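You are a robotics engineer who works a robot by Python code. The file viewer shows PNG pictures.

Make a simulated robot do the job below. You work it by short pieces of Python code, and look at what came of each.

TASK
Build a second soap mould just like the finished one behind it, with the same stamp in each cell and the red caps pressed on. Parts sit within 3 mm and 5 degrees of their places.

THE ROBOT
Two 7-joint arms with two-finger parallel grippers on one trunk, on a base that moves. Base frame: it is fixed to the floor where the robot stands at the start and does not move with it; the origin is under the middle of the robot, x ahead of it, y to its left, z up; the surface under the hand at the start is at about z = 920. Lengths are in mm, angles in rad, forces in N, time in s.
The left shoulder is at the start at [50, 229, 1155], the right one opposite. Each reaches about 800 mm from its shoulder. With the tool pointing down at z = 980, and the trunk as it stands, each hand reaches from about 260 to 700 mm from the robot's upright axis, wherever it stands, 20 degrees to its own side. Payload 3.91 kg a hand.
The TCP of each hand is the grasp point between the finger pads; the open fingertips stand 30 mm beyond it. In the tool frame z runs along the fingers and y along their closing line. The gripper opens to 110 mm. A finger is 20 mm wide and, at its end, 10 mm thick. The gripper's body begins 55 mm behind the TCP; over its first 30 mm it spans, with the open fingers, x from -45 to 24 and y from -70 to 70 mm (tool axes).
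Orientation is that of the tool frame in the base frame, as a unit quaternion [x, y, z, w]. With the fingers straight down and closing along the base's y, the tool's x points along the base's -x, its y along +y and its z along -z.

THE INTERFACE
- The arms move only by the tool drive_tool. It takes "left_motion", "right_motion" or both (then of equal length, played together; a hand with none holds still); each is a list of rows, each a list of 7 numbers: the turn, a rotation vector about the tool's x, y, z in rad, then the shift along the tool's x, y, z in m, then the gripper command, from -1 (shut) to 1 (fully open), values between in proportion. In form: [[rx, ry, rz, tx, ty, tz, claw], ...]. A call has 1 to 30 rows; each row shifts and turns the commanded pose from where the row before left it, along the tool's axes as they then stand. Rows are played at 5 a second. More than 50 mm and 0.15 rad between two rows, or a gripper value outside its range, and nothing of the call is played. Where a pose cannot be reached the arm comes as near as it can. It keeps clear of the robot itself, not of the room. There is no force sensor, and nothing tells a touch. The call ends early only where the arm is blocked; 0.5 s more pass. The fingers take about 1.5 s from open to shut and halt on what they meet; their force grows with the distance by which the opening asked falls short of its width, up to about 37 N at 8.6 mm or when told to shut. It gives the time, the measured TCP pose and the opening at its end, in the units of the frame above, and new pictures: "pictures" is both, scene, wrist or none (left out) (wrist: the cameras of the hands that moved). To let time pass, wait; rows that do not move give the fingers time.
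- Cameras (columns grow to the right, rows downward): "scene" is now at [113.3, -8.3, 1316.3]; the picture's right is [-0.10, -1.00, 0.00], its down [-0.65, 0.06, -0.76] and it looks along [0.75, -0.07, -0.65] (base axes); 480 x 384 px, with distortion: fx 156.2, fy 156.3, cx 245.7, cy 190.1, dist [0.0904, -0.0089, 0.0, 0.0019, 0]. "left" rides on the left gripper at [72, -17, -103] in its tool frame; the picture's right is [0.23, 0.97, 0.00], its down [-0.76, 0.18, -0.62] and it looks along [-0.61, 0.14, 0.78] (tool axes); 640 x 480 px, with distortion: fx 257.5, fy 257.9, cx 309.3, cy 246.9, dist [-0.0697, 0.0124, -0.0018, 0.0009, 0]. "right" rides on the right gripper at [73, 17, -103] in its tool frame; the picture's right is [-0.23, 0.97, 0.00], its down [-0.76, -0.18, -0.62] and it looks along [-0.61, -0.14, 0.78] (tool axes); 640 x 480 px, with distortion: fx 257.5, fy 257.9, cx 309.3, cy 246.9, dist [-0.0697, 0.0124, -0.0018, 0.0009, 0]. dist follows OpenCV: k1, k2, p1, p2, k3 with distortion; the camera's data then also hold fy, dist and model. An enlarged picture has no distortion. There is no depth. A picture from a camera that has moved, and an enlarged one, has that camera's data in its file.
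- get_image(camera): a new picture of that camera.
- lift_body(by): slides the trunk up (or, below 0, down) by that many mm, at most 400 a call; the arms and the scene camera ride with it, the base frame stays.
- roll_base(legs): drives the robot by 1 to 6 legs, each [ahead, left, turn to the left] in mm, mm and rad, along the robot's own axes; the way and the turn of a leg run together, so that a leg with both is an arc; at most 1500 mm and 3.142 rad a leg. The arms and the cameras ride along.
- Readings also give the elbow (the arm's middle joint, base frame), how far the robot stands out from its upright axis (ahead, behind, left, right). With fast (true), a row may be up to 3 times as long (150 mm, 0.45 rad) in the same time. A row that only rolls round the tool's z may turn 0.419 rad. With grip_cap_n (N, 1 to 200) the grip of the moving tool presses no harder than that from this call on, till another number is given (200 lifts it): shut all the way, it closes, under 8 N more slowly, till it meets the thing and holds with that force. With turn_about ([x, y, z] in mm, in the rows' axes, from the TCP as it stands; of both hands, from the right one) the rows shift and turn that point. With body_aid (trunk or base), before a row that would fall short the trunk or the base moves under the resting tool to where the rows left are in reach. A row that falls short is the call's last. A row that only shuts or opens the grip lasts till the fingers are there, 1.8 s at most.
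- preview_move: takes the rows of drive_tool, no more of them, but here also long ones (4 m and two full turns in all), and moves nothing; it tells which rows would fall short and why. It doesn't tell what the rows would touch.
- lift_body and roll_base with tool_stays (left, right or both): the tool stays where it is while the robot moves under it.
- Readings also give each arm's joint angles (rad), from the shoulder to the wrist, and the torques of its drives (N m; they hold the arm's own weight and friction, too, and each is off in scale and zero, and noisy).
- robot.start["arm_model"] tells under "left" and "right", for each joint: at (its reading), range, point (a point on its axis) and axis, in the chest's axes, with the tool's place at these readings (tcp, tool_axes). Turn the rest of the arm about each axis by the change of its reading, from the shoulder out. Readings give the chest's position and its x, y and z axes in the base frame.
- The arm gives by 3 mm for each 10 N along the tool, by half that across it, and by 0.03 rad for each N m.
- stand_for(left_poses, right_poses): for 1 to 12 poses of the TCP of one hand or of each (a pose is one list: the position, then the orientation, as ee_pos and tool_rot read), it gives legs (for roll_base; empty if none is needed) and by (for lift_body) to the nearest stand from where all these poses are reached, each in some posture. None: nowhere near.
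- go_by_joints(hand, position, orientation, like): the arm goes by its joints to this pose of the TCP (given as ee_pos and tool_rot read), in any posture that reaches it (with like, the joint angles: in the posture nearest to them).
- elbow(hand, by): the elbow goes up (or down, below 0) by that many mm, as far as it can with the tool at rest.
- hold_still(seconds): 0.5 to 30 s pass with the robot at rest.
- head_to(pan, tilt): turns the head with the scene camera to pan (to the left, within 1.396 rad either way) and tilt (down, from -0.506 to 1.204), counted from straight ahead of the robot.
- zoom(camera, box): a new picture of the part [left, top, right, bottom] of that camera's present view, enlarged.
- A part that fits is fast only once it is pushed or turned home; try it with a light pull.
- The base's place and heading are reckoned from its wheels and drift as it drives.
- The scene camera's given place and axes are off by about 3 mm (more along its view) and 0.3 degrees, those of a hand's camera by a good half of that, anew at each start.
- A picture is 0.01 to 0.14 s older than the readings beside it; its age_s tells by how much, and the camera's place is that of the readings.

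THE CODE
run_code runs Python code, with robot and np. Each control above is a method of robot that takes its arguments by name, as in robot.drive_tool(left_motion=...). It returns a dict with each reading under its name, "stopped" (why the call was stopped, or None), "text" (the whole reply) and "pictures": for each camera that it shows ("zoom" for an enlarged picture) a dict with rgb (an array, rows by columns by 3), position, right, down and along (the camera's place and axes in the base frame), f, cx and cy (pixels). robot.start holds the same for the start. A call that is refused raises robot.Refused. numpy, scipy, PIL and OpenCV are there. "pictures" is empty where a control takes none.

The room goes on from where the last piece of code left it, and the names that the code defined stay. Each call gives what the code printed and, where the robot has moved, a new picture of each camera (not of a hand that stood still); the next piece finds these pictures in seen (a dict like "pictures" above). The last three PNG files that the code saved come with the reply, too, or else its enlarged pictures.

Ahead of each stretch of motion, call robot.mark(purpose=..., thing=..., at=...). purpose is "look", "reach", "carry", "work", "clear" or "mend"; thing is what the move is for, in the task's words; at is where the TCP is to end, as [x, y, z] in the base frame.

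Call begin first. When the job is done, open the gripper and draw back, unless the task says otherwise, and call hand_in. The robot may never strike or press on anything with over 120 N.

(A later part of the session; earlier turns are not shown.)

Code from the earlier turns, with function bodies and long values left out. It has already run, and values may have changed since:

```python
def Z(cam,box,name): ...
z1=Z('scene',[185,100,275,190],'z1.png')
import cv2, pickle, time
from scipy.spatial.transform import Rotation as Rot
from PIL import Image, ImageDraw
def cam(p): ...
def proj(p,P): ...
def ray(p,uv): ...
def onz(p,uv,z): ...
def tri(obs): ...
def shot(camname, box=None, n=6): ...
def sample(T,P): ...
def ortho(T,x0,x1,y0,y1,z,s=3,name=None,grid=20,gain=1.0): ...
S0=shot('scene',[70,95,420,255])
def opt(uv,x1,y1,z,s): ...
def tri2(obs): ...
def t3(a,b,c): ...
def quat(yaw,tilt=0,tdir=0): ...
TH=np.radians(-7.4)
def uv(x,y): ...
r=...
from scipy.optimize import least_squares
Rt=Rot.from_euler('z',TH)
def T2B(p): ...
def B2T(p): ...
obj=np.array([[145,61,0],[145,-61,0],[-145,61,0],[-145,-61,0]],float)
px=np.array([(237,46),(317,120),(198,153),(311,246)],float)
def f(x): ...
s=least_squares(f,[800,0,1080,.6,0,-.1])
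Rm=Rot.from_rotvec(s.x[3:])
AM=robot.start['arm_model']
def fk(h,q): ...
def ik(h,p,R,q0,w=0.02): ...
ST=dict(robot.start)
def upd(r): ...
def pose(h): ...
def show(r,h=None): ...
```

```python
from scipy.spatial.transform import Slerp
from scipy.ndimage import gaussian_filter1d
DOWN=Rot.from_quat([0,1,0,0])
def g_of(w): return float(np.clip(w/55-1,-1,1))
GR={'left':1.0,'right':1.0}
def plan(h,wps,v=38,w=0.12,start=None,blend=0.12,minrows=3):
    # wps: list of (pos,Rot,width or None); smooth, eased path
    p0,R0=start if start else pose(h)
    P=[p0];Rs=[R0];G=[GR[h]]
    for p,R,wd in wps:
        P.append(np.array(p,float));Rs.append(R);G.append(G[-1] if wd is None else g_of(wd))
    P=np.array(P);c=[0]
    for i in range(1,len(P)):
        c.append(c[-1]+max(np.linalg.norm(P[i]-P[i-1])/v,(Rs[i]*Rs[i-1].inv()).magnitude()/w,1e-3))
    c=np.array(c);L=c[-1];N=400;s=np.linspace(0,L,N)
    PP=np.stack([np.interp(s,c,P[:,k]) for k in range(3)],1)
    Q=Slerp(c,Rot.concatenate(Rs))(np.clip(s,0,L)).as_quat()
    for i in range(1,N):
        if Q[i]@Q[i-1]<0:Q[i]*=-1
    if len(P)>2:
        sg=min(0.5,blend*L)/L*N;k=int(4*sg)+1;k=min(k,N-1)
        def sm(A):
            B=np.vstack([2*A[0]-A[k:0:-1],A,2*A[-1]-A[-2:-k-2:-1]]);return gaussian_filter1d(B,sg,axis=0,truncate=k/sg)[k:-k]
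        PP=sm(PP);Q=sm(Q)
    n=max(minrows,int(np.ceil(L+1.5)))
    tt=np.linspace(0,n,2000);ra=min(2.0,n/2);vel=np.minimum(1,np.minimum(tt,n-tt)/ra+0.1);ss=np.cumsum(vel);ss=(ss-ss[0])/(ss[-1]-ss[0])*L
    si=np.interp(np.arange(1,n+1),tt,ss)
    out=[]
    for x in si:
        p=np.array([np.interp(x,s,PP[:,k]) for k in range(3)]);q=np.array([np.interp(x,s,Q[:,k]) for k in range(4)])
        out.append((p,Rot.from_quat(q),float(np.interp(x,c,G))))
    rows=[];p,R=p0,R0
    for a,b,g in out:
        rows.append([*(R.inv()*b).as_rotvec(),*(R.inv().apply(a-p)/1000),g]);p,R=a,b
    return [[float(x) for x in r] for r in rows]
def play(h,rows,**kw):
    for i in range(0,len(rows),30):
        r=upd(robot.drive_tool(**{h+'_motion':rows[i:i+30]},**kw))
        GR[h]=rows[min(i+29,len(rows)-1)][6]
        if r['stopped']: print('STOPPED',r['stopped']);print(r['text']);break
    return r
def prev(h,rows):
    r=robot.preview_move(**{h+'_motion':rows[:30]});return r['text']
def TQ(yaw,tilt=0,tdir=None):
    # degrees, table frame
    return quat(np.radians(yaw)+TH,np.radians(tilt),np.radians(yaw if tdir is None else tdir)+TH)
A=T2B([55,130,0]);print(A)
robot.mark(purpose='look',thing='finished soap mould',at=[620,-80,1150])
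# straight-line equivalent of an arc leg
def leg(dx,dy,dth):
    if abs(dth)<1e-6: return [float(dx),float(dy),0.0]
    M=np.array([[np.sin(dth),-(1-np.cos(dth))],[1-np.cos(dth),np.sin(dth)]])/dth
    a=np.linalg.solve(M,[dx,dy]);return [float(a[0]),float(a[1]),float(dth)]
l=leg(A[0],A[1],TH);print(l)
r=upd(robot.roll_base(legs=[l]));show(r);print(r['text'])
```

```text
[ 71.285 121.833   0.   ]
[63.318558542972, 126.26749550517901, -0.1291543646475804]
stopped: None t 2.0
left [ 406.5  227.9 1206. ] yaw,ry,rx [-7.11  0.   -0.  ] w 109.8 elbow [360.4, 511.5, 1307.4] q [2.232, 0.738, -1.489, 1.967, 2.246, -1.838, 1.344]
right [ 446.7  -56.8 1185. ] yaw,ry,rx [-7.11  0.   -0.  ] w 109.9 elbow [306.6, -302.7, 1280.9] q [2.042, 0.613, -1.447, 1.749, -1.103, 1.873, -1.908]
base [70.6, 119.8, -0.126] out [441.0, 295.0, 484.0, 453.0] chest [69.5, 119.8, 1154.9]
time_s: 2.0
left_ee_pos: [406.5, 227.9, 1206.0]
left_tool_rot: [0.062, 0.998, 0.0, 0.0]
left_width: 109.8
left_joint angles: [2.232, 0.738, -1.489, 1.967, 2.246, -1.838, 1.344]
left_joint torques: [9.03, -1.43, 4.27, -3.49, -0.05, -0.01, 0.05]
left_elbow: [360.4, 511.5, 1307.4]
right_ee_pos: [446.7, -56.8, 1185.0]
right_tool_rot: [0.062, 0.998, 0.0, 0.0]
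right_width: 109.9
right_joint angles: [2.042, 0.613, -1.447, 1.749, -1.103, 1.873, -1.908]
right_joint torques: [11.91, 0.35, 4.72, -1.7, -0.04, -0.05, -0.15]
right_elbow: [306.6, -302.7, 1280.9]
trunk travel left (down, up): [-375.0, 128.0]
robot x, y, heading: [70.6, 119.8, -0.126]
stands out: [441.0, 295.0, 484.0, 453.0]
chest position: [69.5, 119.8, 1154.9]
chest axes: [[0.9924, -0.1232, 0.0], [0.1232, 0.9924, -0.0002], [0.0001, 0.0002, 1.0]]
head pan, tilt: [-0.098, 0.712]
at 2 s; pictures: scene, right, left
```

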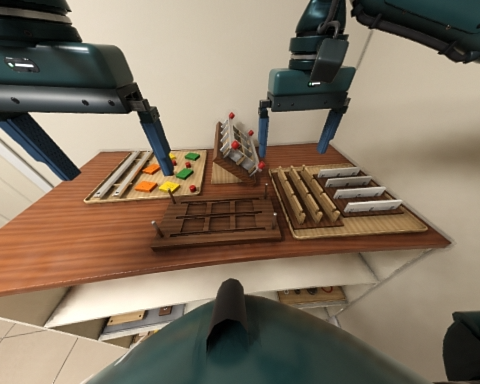

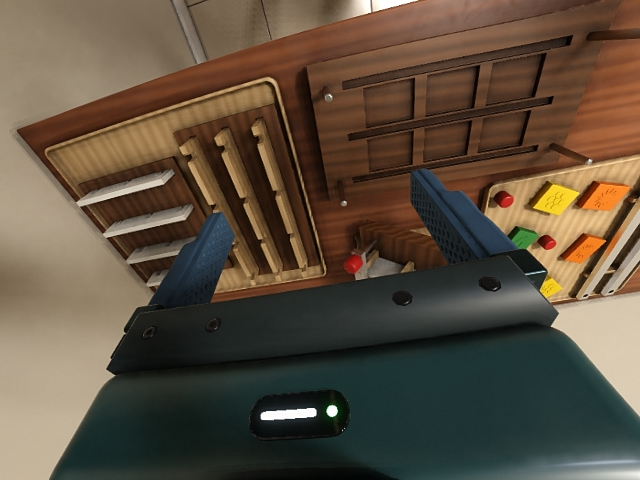

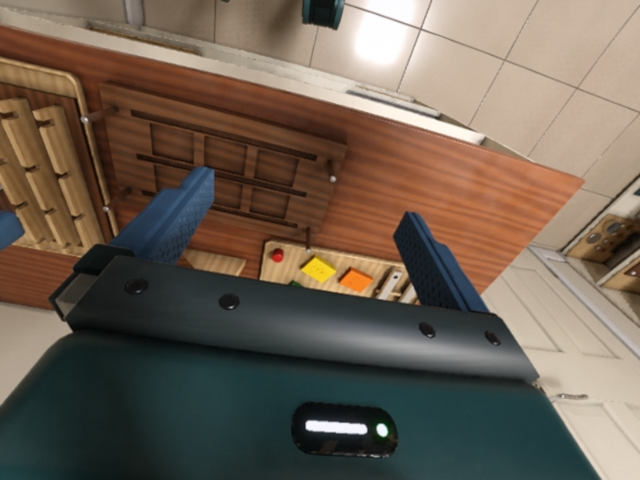

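```python
def toT(T):
    out=[]
    for p in (T if isinstance(T,list) else [T]):
        q=dict(p)
        for k in('position','right','down','along'): q[k]=B2T(p[k])
        out.append(q)
    return out if isinstance(T,list) else out[0]
S1=shot('scene',[75,105,440,260]);R1=shot('right',[40,0,640,310],4);L1=shot('left',[0,50,430,310],4)
pickle.dump((S1,R1,L1),open('a1.pkl','wb'))
ortho(toT(R1),380,600,-20,350,947,3.5,'o1.png',20,1.4);
ortho(toT(S1),560,980,200,640,941,2.5,'o2.png',20);
ortho(toT(R1),560,980,200,640,941,2.5,'o3.png',20);
CAM={'left':dict(position=np.array([72,-17,-103.]),right=np.array([.23,.97,0]),down=np.array([-.76,.18,-.62]),along=np.array([-.61,.14,.78])),
     'right':dict(position=np.array([73,17,-103.]),right=np.array([-.23,.97,0]),down=np.array([-.76,-.18,-.62]),along=np.array([-.61,-.14,.78]))}
for h in CAM:
    p=robot.start['pictures'][h];R=Rot.from_quat(robot.start[h+'_tool_rot'])
    for k in('right','down','along'): CAM[h][k]=R.inv().apply(p[k])
    for k in('f','fy','cx','cy','dist'): CAM[h][k]=p[k]
    for pp,S in((p,robot.start),(seen[h],ST)):
        R=Rot.from_quat(S[h+'_tool_rot']);print(h,R.inv().apply(pp['position']-S[h+'_ee_pos']),R.inv().apply(pp['right']),R.inv().apply(pp['along']))
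def camat(h,p,R):
    c=dict(CAM[h]);c['position']=p+R.apply(c['position'])
    for k in('right','down','along'):c[k]=R.apply(c[k])
    return c
cells=Rm.apply([[a,b,-60] for a in(-75,0,75) for b in(-31,31)])+s.x[:3]
for yaw,tl,cp in((55,35,[640,-80,1235]),(50,35,[620,-70,1235]),(60,35,[660,-90,1220])):
    R=TQ(yaw,tl);p=T2B(cp)-R.apply(CAM['right']['position'])
    print(B2T(p),proj(camat('right',p,R),cells).round().tolist())
    rows=plan('right',[(p,R,None)]);print(len(rows),prev('right',rows))
```

```text
left [  72.925  -15.554 -103.346] [ 0.225  0.974 -0.001] [-0.605  0.14   0.784]
left [  73.086  -16.775 -104.1  ] [0.229 0.973 0.   ] [-0.606  0.142  0.783]
right [  73.    17.9 -104.4] [-0.226  0.974  0.001] [-0.608 -0.141  0.781]
right [  73.2     18.885 -104.5  ] [-0.227  0.974 -0.   ] [-0.609 -0.142  0.78 ]
[ 722.11     7.627 1192.498] [[343.0, 46.0], [379.0, 103.0], [292.0, 99.0], [325.0, 145.0], [255.0, 138.0], [285.0, 176.0]]
11 right hand would fall short: row 8, 9, 10, 11 (row 8: joint 7 at its end (1 is at the shoulder); short by 20.0 mm and 0.087 rad; another posture of the arm reaches the last pose; with body_aid the robot looks for a place from which the rows are in reach)
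[ 709.435   10.137 1192.498] [[337.0, 50.0], [376.0, 104.0], [291.0, 104.0], [326.0, 147.0], [259.0, 144.0], [290.0, 179.0]]
11 right hand would fall short: row 9, 10, 11 (row 9: joint 7 at its end (1 is at the shoulder); short by 28.0 mm and 0.105 rad; another posture of the arm reaches the last pose; with body_aid the robot looks for a place from which the rows are in reach)
[ 734.161    4.45  1177.498] [[354.0, 56.0], [386.0, 116.0], [295.0, 105.0], [327.0, 154.0], [252.0, 142.0], [282.0, 183.0]]
12 right hand would fall short: row 8, 9, 10, 11, 12 (row 8: joint 7 at its end (1 is at the shoulder); short by 14.0 mm and 0.052 rad; another posture of the arm reaches the last pose; with body_aid the robot looks for a place from which the rows are in reach)
at 2 s; pictures: scene, o1.png, o2.png, o3.png
```

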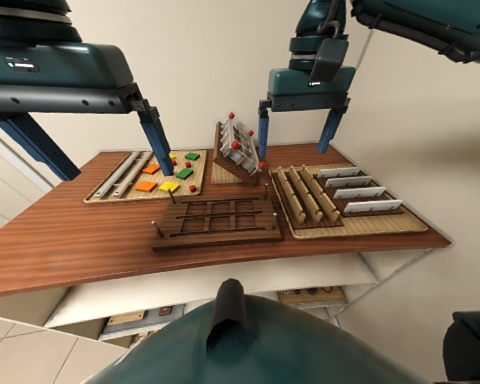

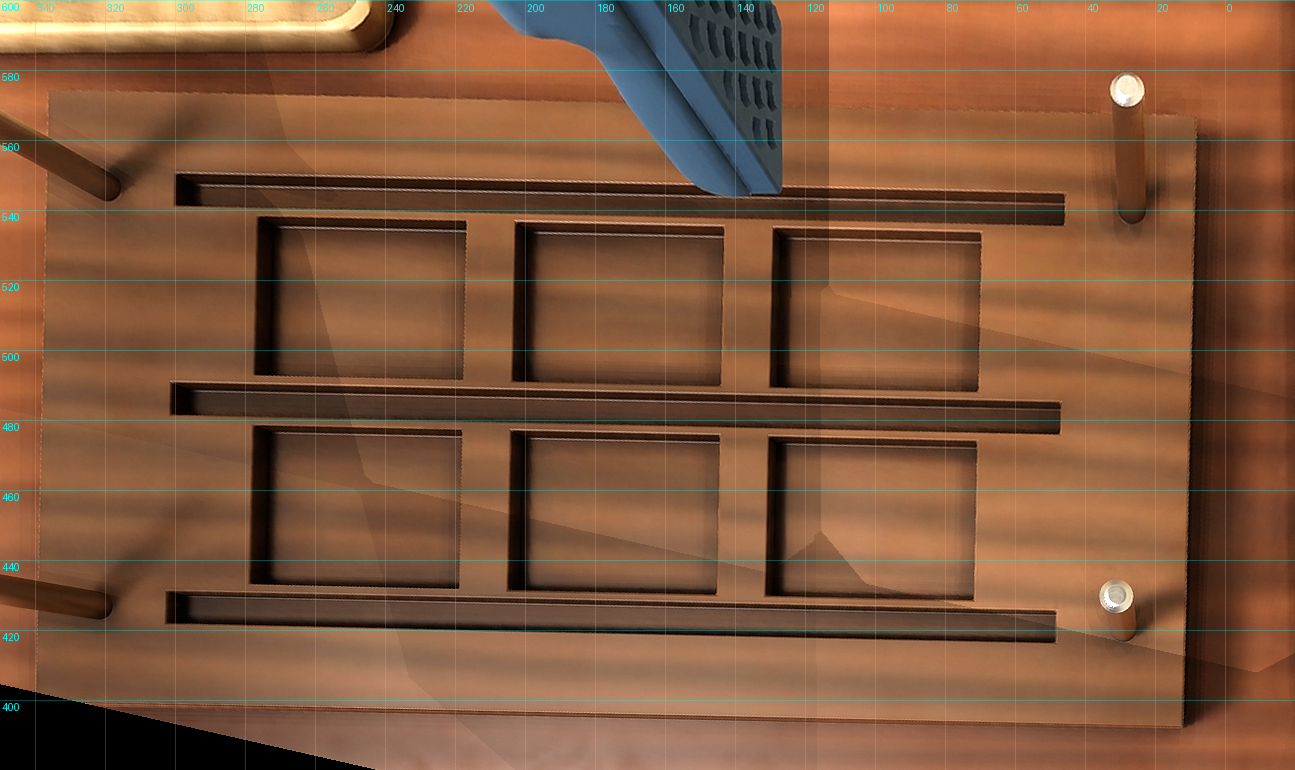

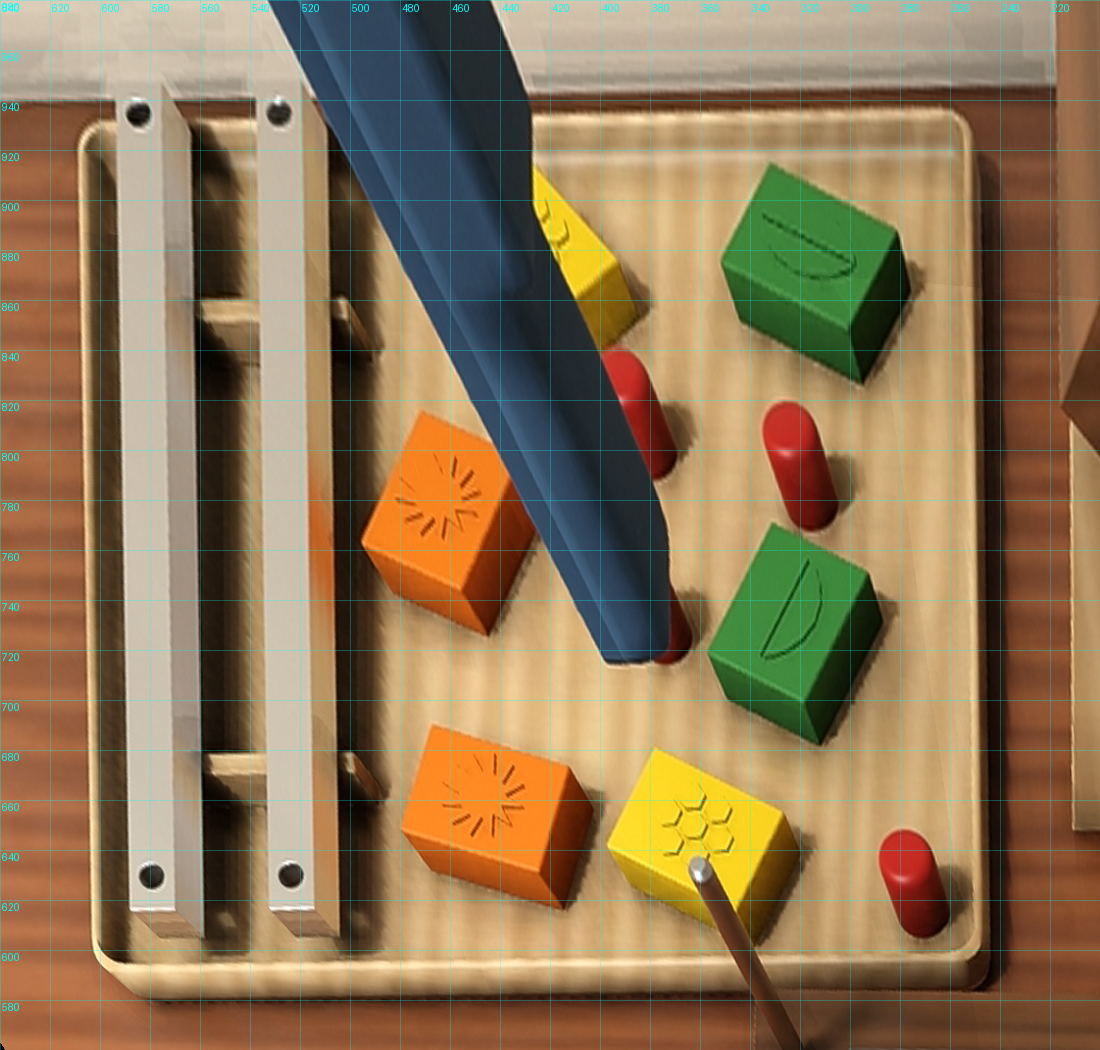

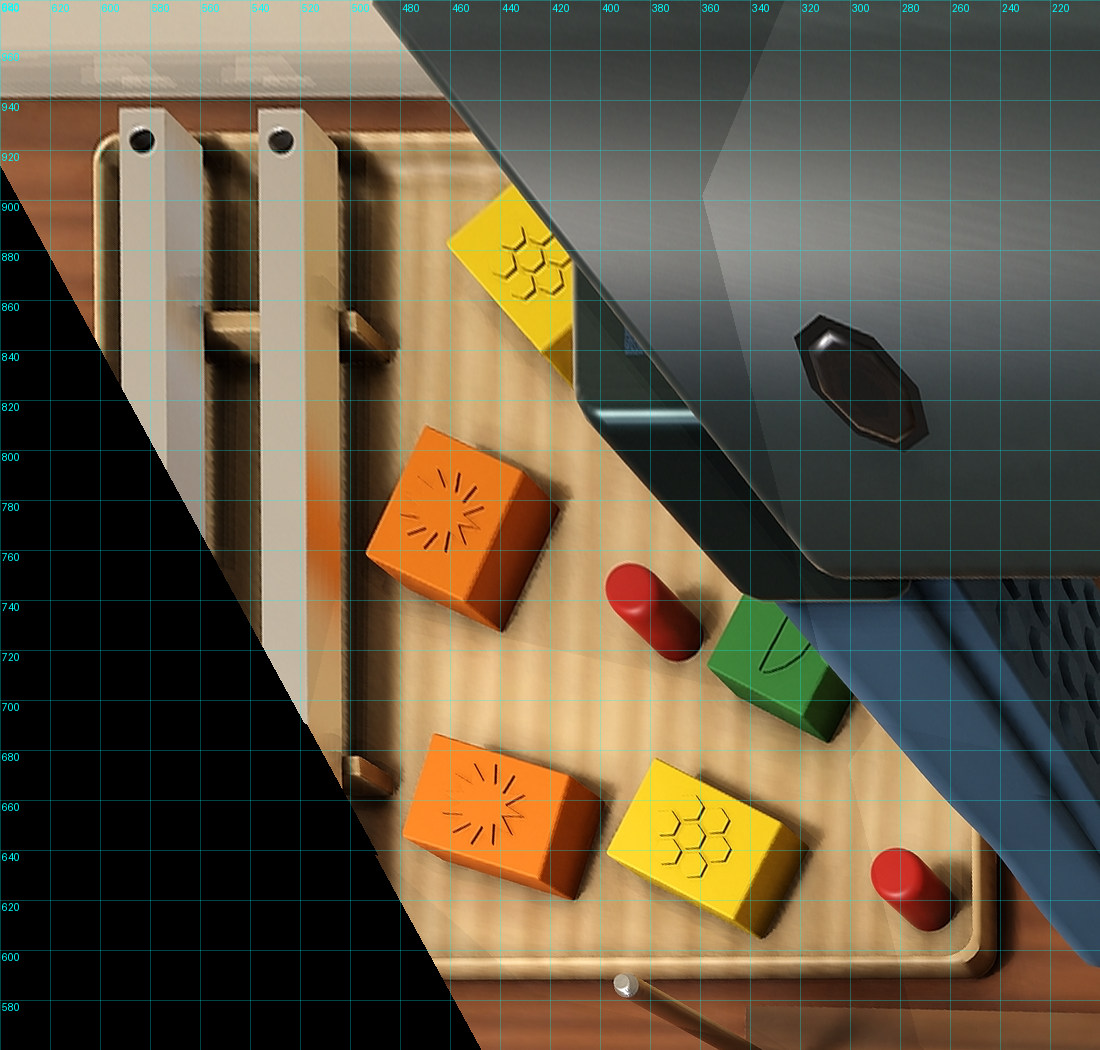

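```python
print(S0[0]['position'],S1[0]['position'])
for yaw,tl,td,cp in((20,35,55,[640,-80,1235]),(25,35,55,[630,-70,1235]),(10,35,55,[640,-70,1235]),(0,35,55,[640,-70,1235])):
    R=TQ(yaw,tl,td);p=T2B(cp)-R.apply(CAM['right']['position'])
    print(B2T(p),proj(camat('right',p,R),cells).round().tolist())
    rows=plan('right',[(p,R,None)]);print(len(rows),prev('right',rows))
    q,e1,e2=ik('right',Rt.inv().apply(p-ST['chest position']),Rt.inv()*R,np.array(ST['right_joint angles']));print(q,e1,e2,fk('right',q)[2][3])
```

```text
[ 113.3   -8.3 1316.3] [ 181.5   98.6 1316.3]
[ 743.106  -30.027 1179.333] [[337.0, 22.0], [402.0, 45.0], [319.0, 102.0], [371.0, 120.0], [307.0, 156.0], [350.0, 171.0]]
10 right hand would fall short: row 9, 10 (row 9: joint 7 at its end (1 is at the shoulder); short by 17.0 mm and 0.035 rad; another posture of the arm reaches the last pose; with body_aid the robot looks for a place from which the rows are in reach)
[ 1.717  0.369 -1.133  0.788 -1.568  1.433 -2.972] 14.07081016408326 0.09666049856004663 [ 341.251 -323.819   51.625]
[ 731.555  -14.268 1182.013] [[326.0, 36.0], [387.0, 65.0], [305.0, 111.0], [354.0, 133.0], [291.0, 161.0], [332.0, 180.0]]
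9 right hand would fall short: row 8, 9 (row 8: joint 7 at its end (1 is at the shoulder); short by 15.0 mm and 0.035 rad; another posture of the arm reaches the last pose; with body_aid the robot looks for a place from which the rows are in reach)
[ 1.714  0.386 -1.145  0.884 -1.568  1.426 -2.972] 13.96596551087613 0.10237935961537496 [ 339.81  -328.805   50.314]
[ 744.621  -31.537 1173.34 ] [[324.0, 18.0], [395.0, 26.0], [319.0, 101.0], [375.0, 110.0], [316.0, 157.0], [362.0, 165.0]]
10 right hand would fall short: row 10 (row 10: joint 7 at its end (1 is at the shoulder); short by 5.0 mm and 0.017 rad; another posture of the arm reaches the last pose; with body_aid the robot looks for a place from which the rows are in reach)
[ 1.737  0.288 -1.109  0.586 -1.554  1.474 -2.972] 4.806584319235782 0.02817886169567894 [ 346.602 -299.984   58.919]
[ 743.987  -42.746 1166.656] [[319.0, 15.0], [393.0, 8.0], [327.0, 99.0], [385.0, 97.0], [331.0, 155.0], [379.0, 155.0]]
10 every row is in reach
[ 1.823  0.283 -1.443  0.475 -1.223  1.421 -2.91 ] 0.13922186959673194 0.0006233156538742814 [ 342.933 -296.493   78.21 ]
at 2 s; pictures: scene
```

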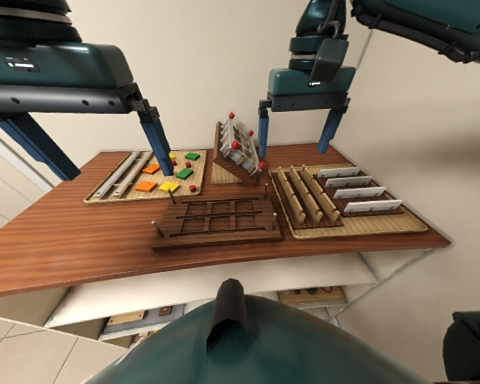

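```python
R=TQ(0,30,52);p=T2B([615,-65,1235])-R.apply(CAM['right']['position'])
print(B2T(p),proj(camat('right',p,R),cells).round().tolist())
rows=plan('right',[(p,R,None)]);t=prev('right',rows);print(t)
if t.startswith('every'):
    robot.mark(purpose='look',thing='finished soap mould',at=p.tolist())
    r=play('right',rows);show(r,'right');print(p)
    c=proj(camat('right',*pose('right')),cells)
    zz=Z('right',[int(c[:,0].min()-75),max(0,int(c[:,1].min()-50)),int(c[:,0].max()+65),int(c[:,1].max()+40)],'z1.png')
```

```text
[ 717.104  -44.748 1161.573] [[346.0, 53.0], [415.0, 49.0], [350.0, 125.0], [405.0, 126.0], [351.0, 175.0], [397.0, 177.0]]
every row is in reach
stopped: None t 4.3
right [ 706.1 -135.1 1161.4] yaw,ry,rx [ -2.882 -20.763  22.229] w 109.9 elbow [356.6, -254.5, 1230.4] q [1.817, 0.414, -1.422, 0.773, -1.328, 1.447, -2.742]
base [70.7, 120.1, -0.126] out [688.0, 295.0, 483.0, 397.0] chest [69.6, 120.0, 1155.0]
[ 705.368 -136.735 1161.573]
at 4 s; pictures: scene, right, z1.png
```

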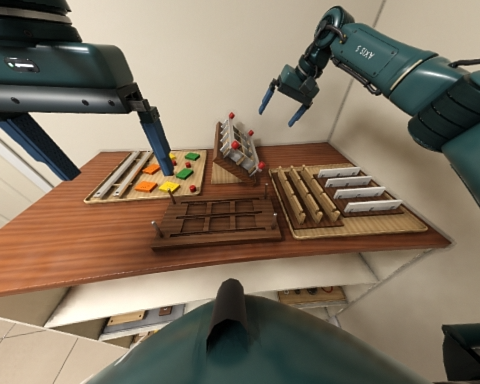

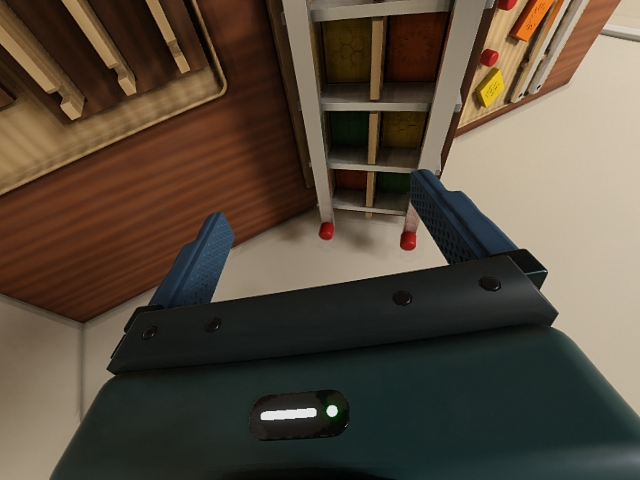

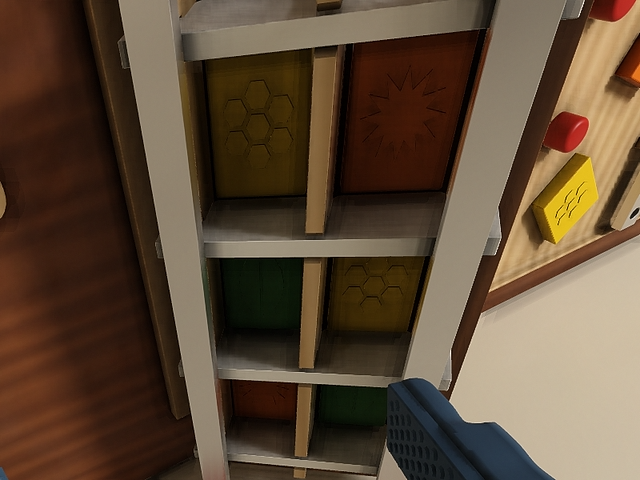

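```python
RM=shot('right',[250,0,540,270],6);SM=shot('scene',[200,100,275,190],6)
pickle.dump((RM,SM),open('model.pkl','wb'))
def planeview(T,c,ex,ey,w,h,s,name,gain=1,gamma=1):
    a=(np.arange(int(w*s))/s-w/2);b=(np.arange(int(h*s))/s-h/2)
    P=c+a[None,:,None]*ex-b[:,None,None]*ey
    im=sample(T,P)
    if name: Image.fromarray((255*np.clip((im/255.*gain),0,1)**gamma).astype(np.uint8)).save(name)
    return im
Mc=s.x[:3].copy()
planeview(RM,Mc+Rm.apply([0,0,-55]),Rm.apply([1,0,0]),Rm.apply([0,1,0]),400,220,3.5,'o1.png',2.0,.6);
planeview(RM,Mc+Rm.apply([0,0,-55]),Rm.apply([1,0,0]),Rm.apply([0,1,0]),230,130,6,'o2.png',3.5,.8);
z=Z('scene',[200,105,280,185],'z3.png')
```

```text
at 4 s; pictures: o1.png, o2.png, z3.png
```

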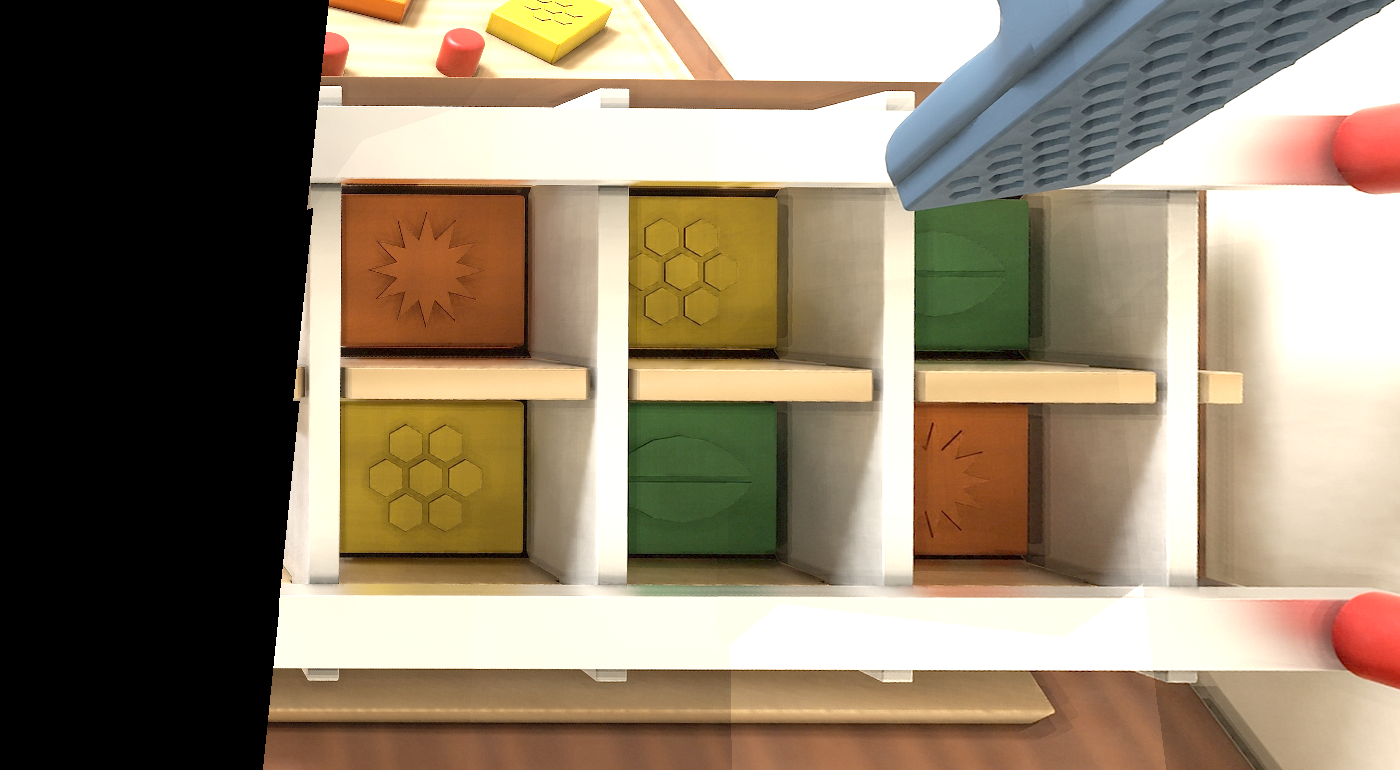

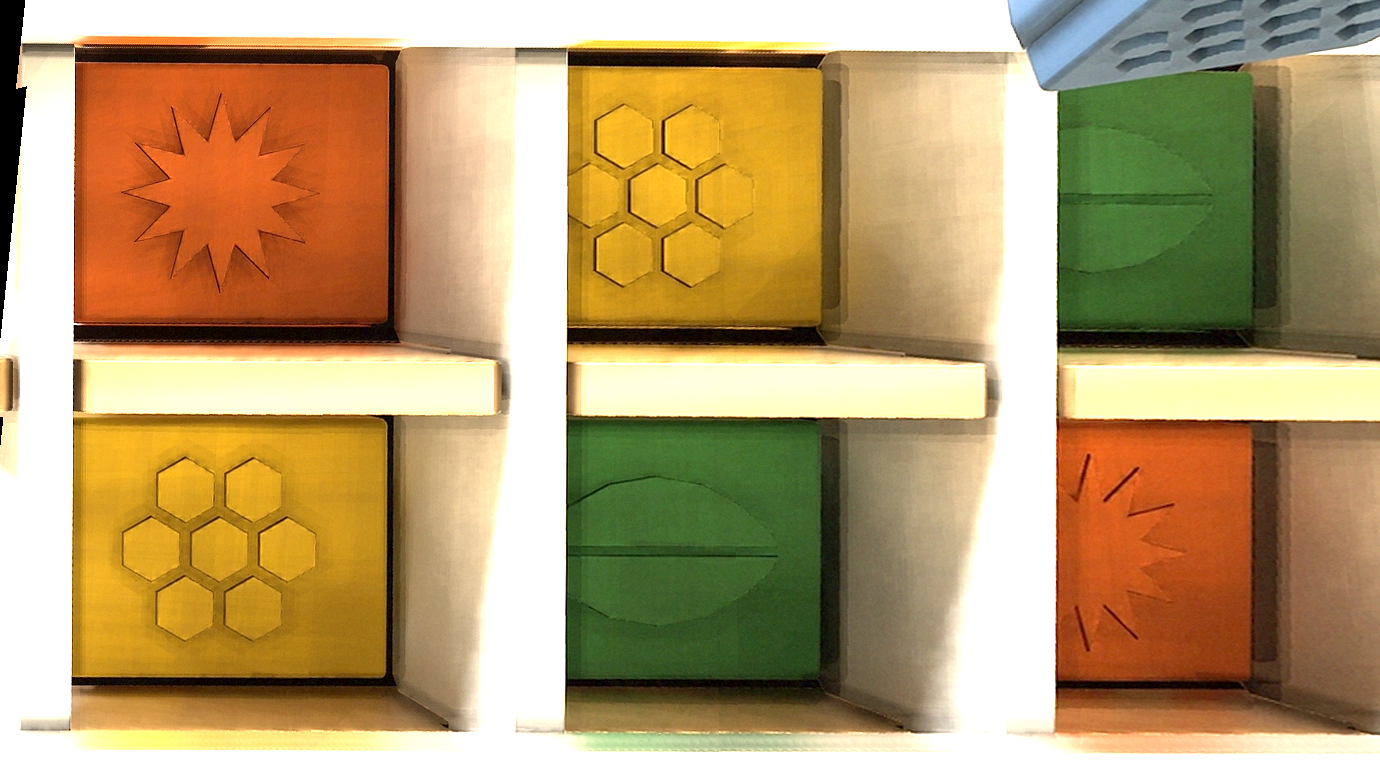

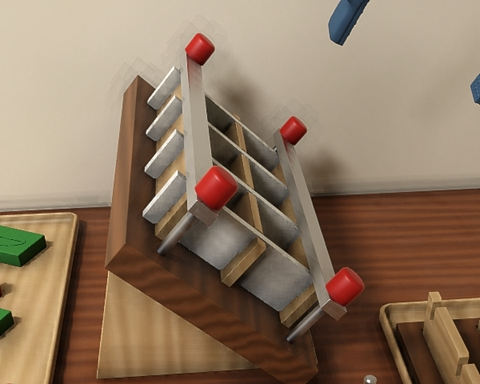

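```python
robot.mark(purpose='look',thing='floor beside the bench and the tray of stamps',at=list(ST['left_ee_pos']))
r=upd(robot.head_to(pan=1.3,tilt=0.75))
p=r['pictures']['scene'];print(cam(p))
ortho([toT(p)],-900,900,-200,2000,0,.5,'o1.png',100,1.1);
z=Z('scene',[0,0,480,384],'z1.png')
```

```text
{'position': array([ 131.2,  193.7, 1313.4]), 'right': array([ 0.923, -0.385,  0.   ]), 'down': array([-0.262, -0.628, -0.732]), 'along': array([ 0.282,  0.676, -0.681]), 'f': 156.2, 'cx': 245.7, 'cy': 190.1, 'fy': 156.3, 'dist': array([ 0.09 , -0.009,  0.   ,  0.002,  0.   ]), 'model': 'radial', 'age_s': 0.129}
at 6 s; pictures: scene, o1.png, z1.png
```

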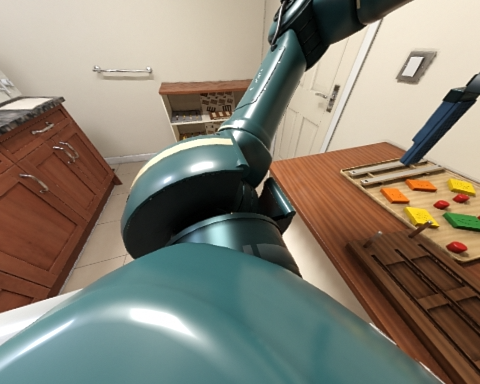

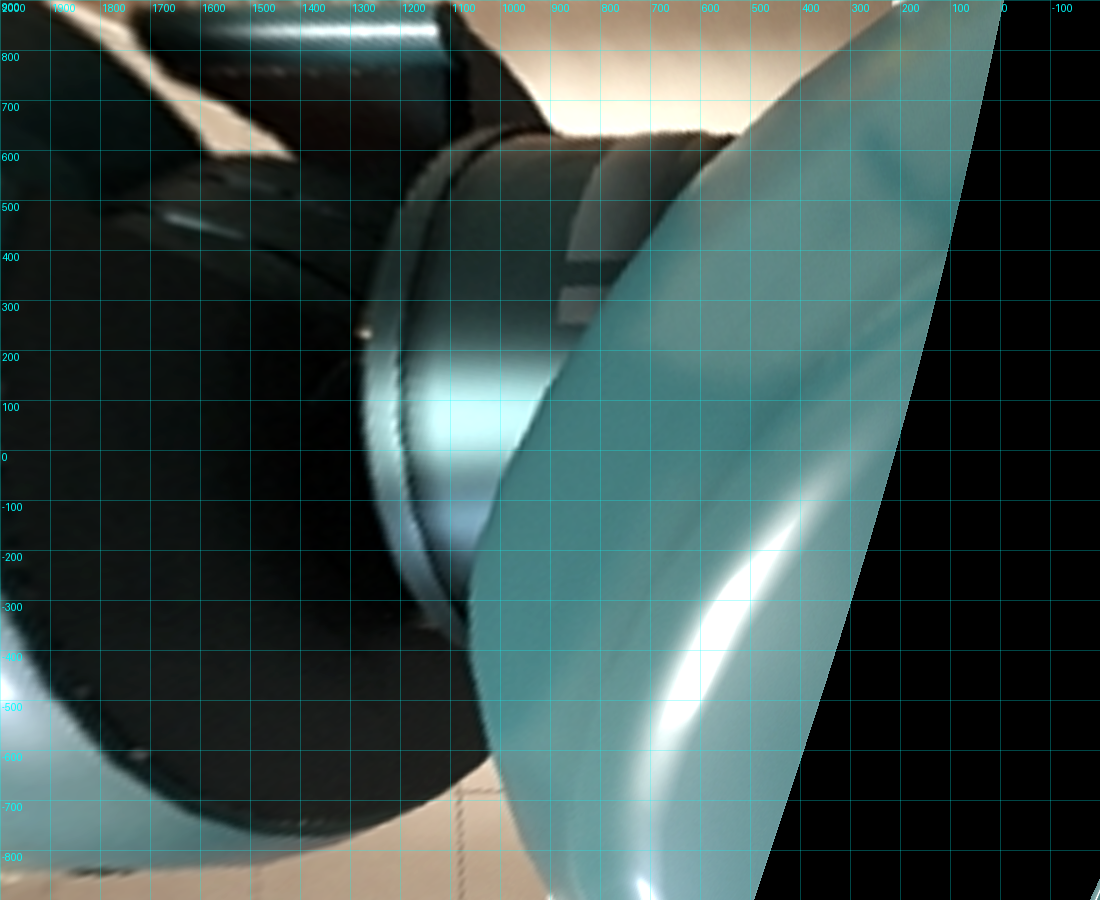

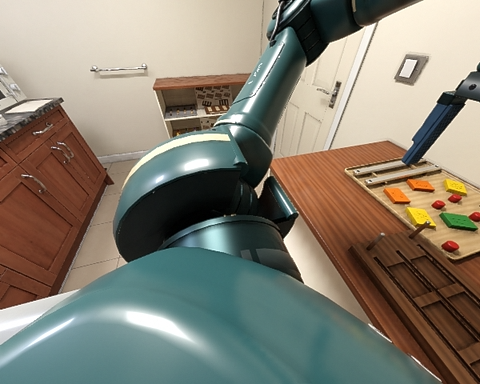

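```python
def longrows(p,R,wps):
    rows=[]
    for a,b in wps:
        rows.append([*map(float,(R.inv()*b).as_rotvec()),*map(float,R.inv().apply(np.array(a)-p)/1000),1.0]);p,R=np.array(a),b
    return rows
def test_stand(h,u0,v0,hd,seq):
    # seq of (u,v,z,yaw) in table frame, as if the robot stood at u0,v0,hd
    x,y,th=ST['robot x, y, heading'];Rb=Rot.from_euler('z',th);Rs=Rot.from_euler('z',hd,degrees=True)
    w=[(Rb.apply(Rs.inv().apply([u-u0,v-v0,z]))+[x,y,0],Rb*Rs.inv()*quat(np.radians(yw))) for u,v,z,yw in seq]
    return robot.preview_move(**{h+'_motion':longrows(*pose(h),w)})['text']
picks={'O1':(658,445,-106.4),'Y1':(645,362,-117),'G1':(731,324,-26.5),'O2':(775,462,-25),'G2':(877,316,-27.5),'Y2':(875,428,-48)}
places={'O1':(514,249,-91),'Y1':(514,175,-91),'G1':(454,175,-91),'O2':(452,101,-91),'G2':(512,101,-1),'Y2':(455,249,-1)}
for order in (['O1','Y1','G1'],['O2','G2','Y2']):
    seq=[]
    for k in order:
        a=picks[k];b=places[k]
        seq+=[(a[0],a[1],1060,a[2]),(a[0],a[1],962,a[2]),(a[0],a[1],1060,a[2]),(b[0],b[1],1060,b[2]),(b[0],b[1],980,b[2]),(b[0],b[1],1060,b[2])]
    for u0,v0 in((85,510),(85,550)):
        print(order,u0,v0,test_stand('left',u0,v0,-90,seq))
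```

```text
['O1', 'Y1', 'G1'] 85 510 left hand would fall short: row 1, 2, 3, 4, 5, 6, 7, 8, 9, 10 (row 1: joint 1, 6 at its end (1 is at the shoulder); short by 309.0 mm and 0.175 rad; another posture of the arm reaches the last pose; with body_aid the robot looks for a place from which the rows are in reach)
['O1', 'Y1', 'G1'] 85 550 left hand would fall short: row 1, 2, 3, 4, 5 (row 1: joint 1, 6 at its end (1 is at the shoulder); short by 289.0 mm and 0.157 rad; another posture of the arm reaches the last pose; with body_aid the robot looks for a place from which the rows are in reach)
Traceback (most recent call last):
  File "code15", line 20, in <module>
    print(order,u0,v0,test_stand('left',u0,v0,-90,seq))
                      ~~~~~~~~~~^^^^^^^^^^^^^^^^^^^^^^
  File "code15", line 11, in test_stand
    return robot.preview_move(**{h+'_motion':longrows(*pose(h),w)})['text']
           ~~~~~~~~~~~~~~~~~~^^^^^^^^^^^^^^^^^^^^^^^^^^^^^^^^^^^^^^
Refused: row 18 goes too far
at 6 s; pictures: scene
```

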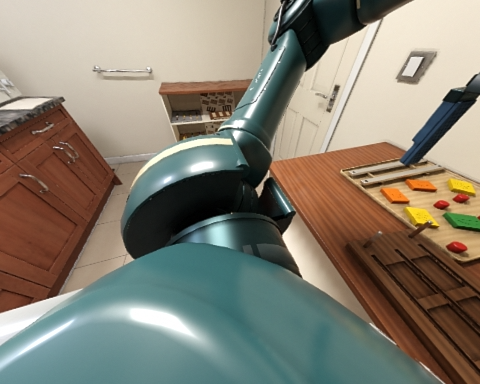

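```python
def short(t): return t[:230]
for hd,u0,v0 in((-60,55,400),(-70,67,450),(-70,67,490),(-80,85,500),(-80,85,540)):
    Rs=Rot.from_euler('z',hd,degrees=True);sh=Rs.apply([50,229,0])+[u0,v0,0]
    print('stand',hd,u0,v0,'shoulder',sh[:2].round(),'G2',np.hypot(877-sh[0],316-sh[1]).round(),'near pocket',np.hypot(455-sh[0],249-sh[1]).round())
    for order in (['O1','Y1','G1'],['O2','G2'],['Y2']):
        seq=[(560,200,1100,-80)]
        for k in order:
            a=picks[k];b=places[k]
            seq+=[(a[0],a[1],1020,a[2]),(a[0],a[1],962,a[2]),(b[0],b[1],1060,b[2]),(b[0],b[1],980,b[2])]
        print('  ',order,short(test_stand('left',u0,v0,hd,seq)))
```

```text
stand -60 55 400 shoulder [278. 471.] G2 618.0 near pocket 284.0
   ['O1', 'Y1', 'G1'] every row is in reach
   ['O2', 'G2'] left hand would fall short: row 6, 7 (row 6: the arm is stretched; short by 11.0 mm and 0.017 rad; another posture of the arm reaches the last pose; with body_aid the robot looks for a place from which the rows are in reach)
   ['Y2'] every row is in reach
stand -70 67 450 shoulder [299. 481.] G2 601.0 near pocket 280.0
   ['O1', 'Y1', 'G1'] every row is in reach
   ['O2', 'G2'] every row is in reach
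   ['Y2'] every row is in reach
stand -70 67 490 shoulder [299. 521.] G2 613.0 near pocket 314.0
   ['O1', 'Y1', 'G1'] every row is in reach
   ['O2', 'G2'] every row is in reach
   ['Y2'] every row is in reach
stand -80 85 500 shoulder [319. 491.] G2 584.0 near pocket 277.0
   ['O1', 'Y1', 'G1'] every row is in reach
   ['O2', 'G2'] every row is in reach
   ['Y2'] every row is in reach
stand -80 85 540 shoulder [319. 531.] G2 598.0 near pocket 313.0
   ['O1', 'Y1', 'G1'] every row is in reach
   ['O2', 'G2'] every row is in reach
   ['Y2'] every row is in reach
at 6 s; pictures: scene
```

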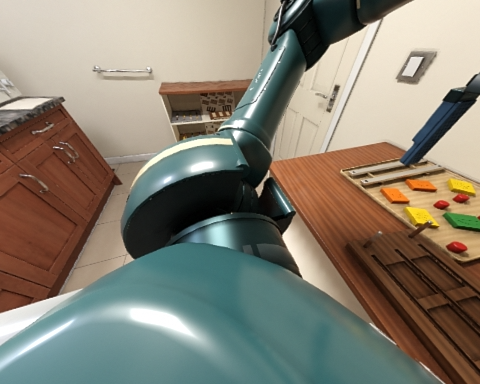

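```python
def go_stand(u,v,hd):
    x,y,th=ST['robot x, y, heading'];t=T2B([u,v,0]);d=Rot.from_euler('z',-th).apply(t-[x,y,0])
    l=leg(d[0],d[1],np.radians(hd)+TH-th);print('leg',l)
    return upd(robot.roll_base(legs=[l]))
robot.mark(purpose='reach',thing='stamps',at=T2B([600,380,1100]).tolist())
r=go_stand(80,490,-78);show(r)
r=upd(robot.head_to(pan=0.7,tilt=0.75))
print(B2T([*ST['robot x, y, heading'][:2],0]),np.degrees(ST['robot x, y, heading'][2]-TH))
```

```text
leg [-224.5271079857747, 321.84627936759824, -1.3645111812031572]
stopped: stopped in leg 1: the robot was blocked (the scanner: something stands in the base's way); the commanded pose is now the measured one t 13.9
left [ 326.1  173.6 1207.8] yaw,ry,rx [-80.755  -0.087  -0.074] w 109.8 elbow [586.1, 296.9, 1302.6] q [2.232, 0.738, -1.489, 1.967, 2.246, -1.838, 1.344]
right [  60.2 -215.7 1163.1] yaw,ry,rx [-84.305 -25.969 -15.653] w 109.9 elbow [-153.8, 82.2, 1229.4] q [1.817, 0.417, -1.424, 0.777, -1.328, 1.445, -2.738]
base [127.0, 467.8, -1.41] out [687.0, 295.0, 483.0, 398.0] chest [127.8, 465.2, 1154.8]
[ 65.692 480.261   0.   ] -73.38704911344607
at 15 s; pictures: scene, right, left
```

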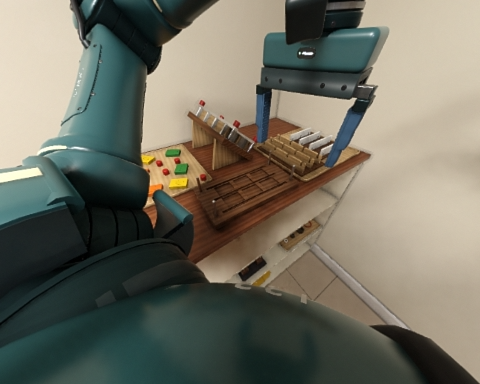

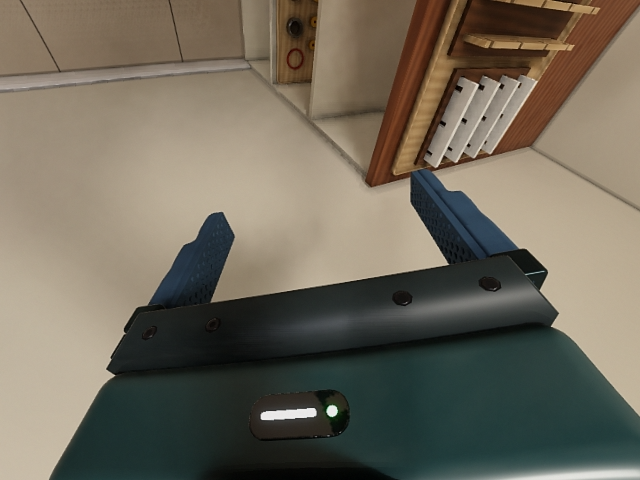

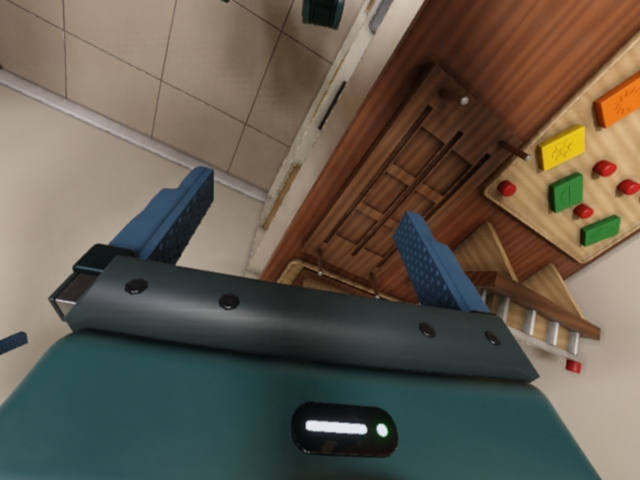

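```python
L2=toT(shot('left',[290,30,640,290],5));S2=toT(shot('scene',[130,90,375,240],6))
pickle.dump((L2,S2),open('b1.pkl','wb'))
ortho(L2,380,600,-20,350,947,3.5,'o1.png',20,1.4);
ortho(S2,380,600,-20,350,947,3.5,'o2.png',20,1.4);
ortho(L2,560,980,200,640,941,2.5,'o3.png',20);
print(L2[0]['position'],S2[0]['position'])
```

```text
[ 263.172  278.112 1310.2  ] [ 144.595  404.593 1313.4  ]
at 15 s; pictures: o1.png, o2.png, o3.png
```

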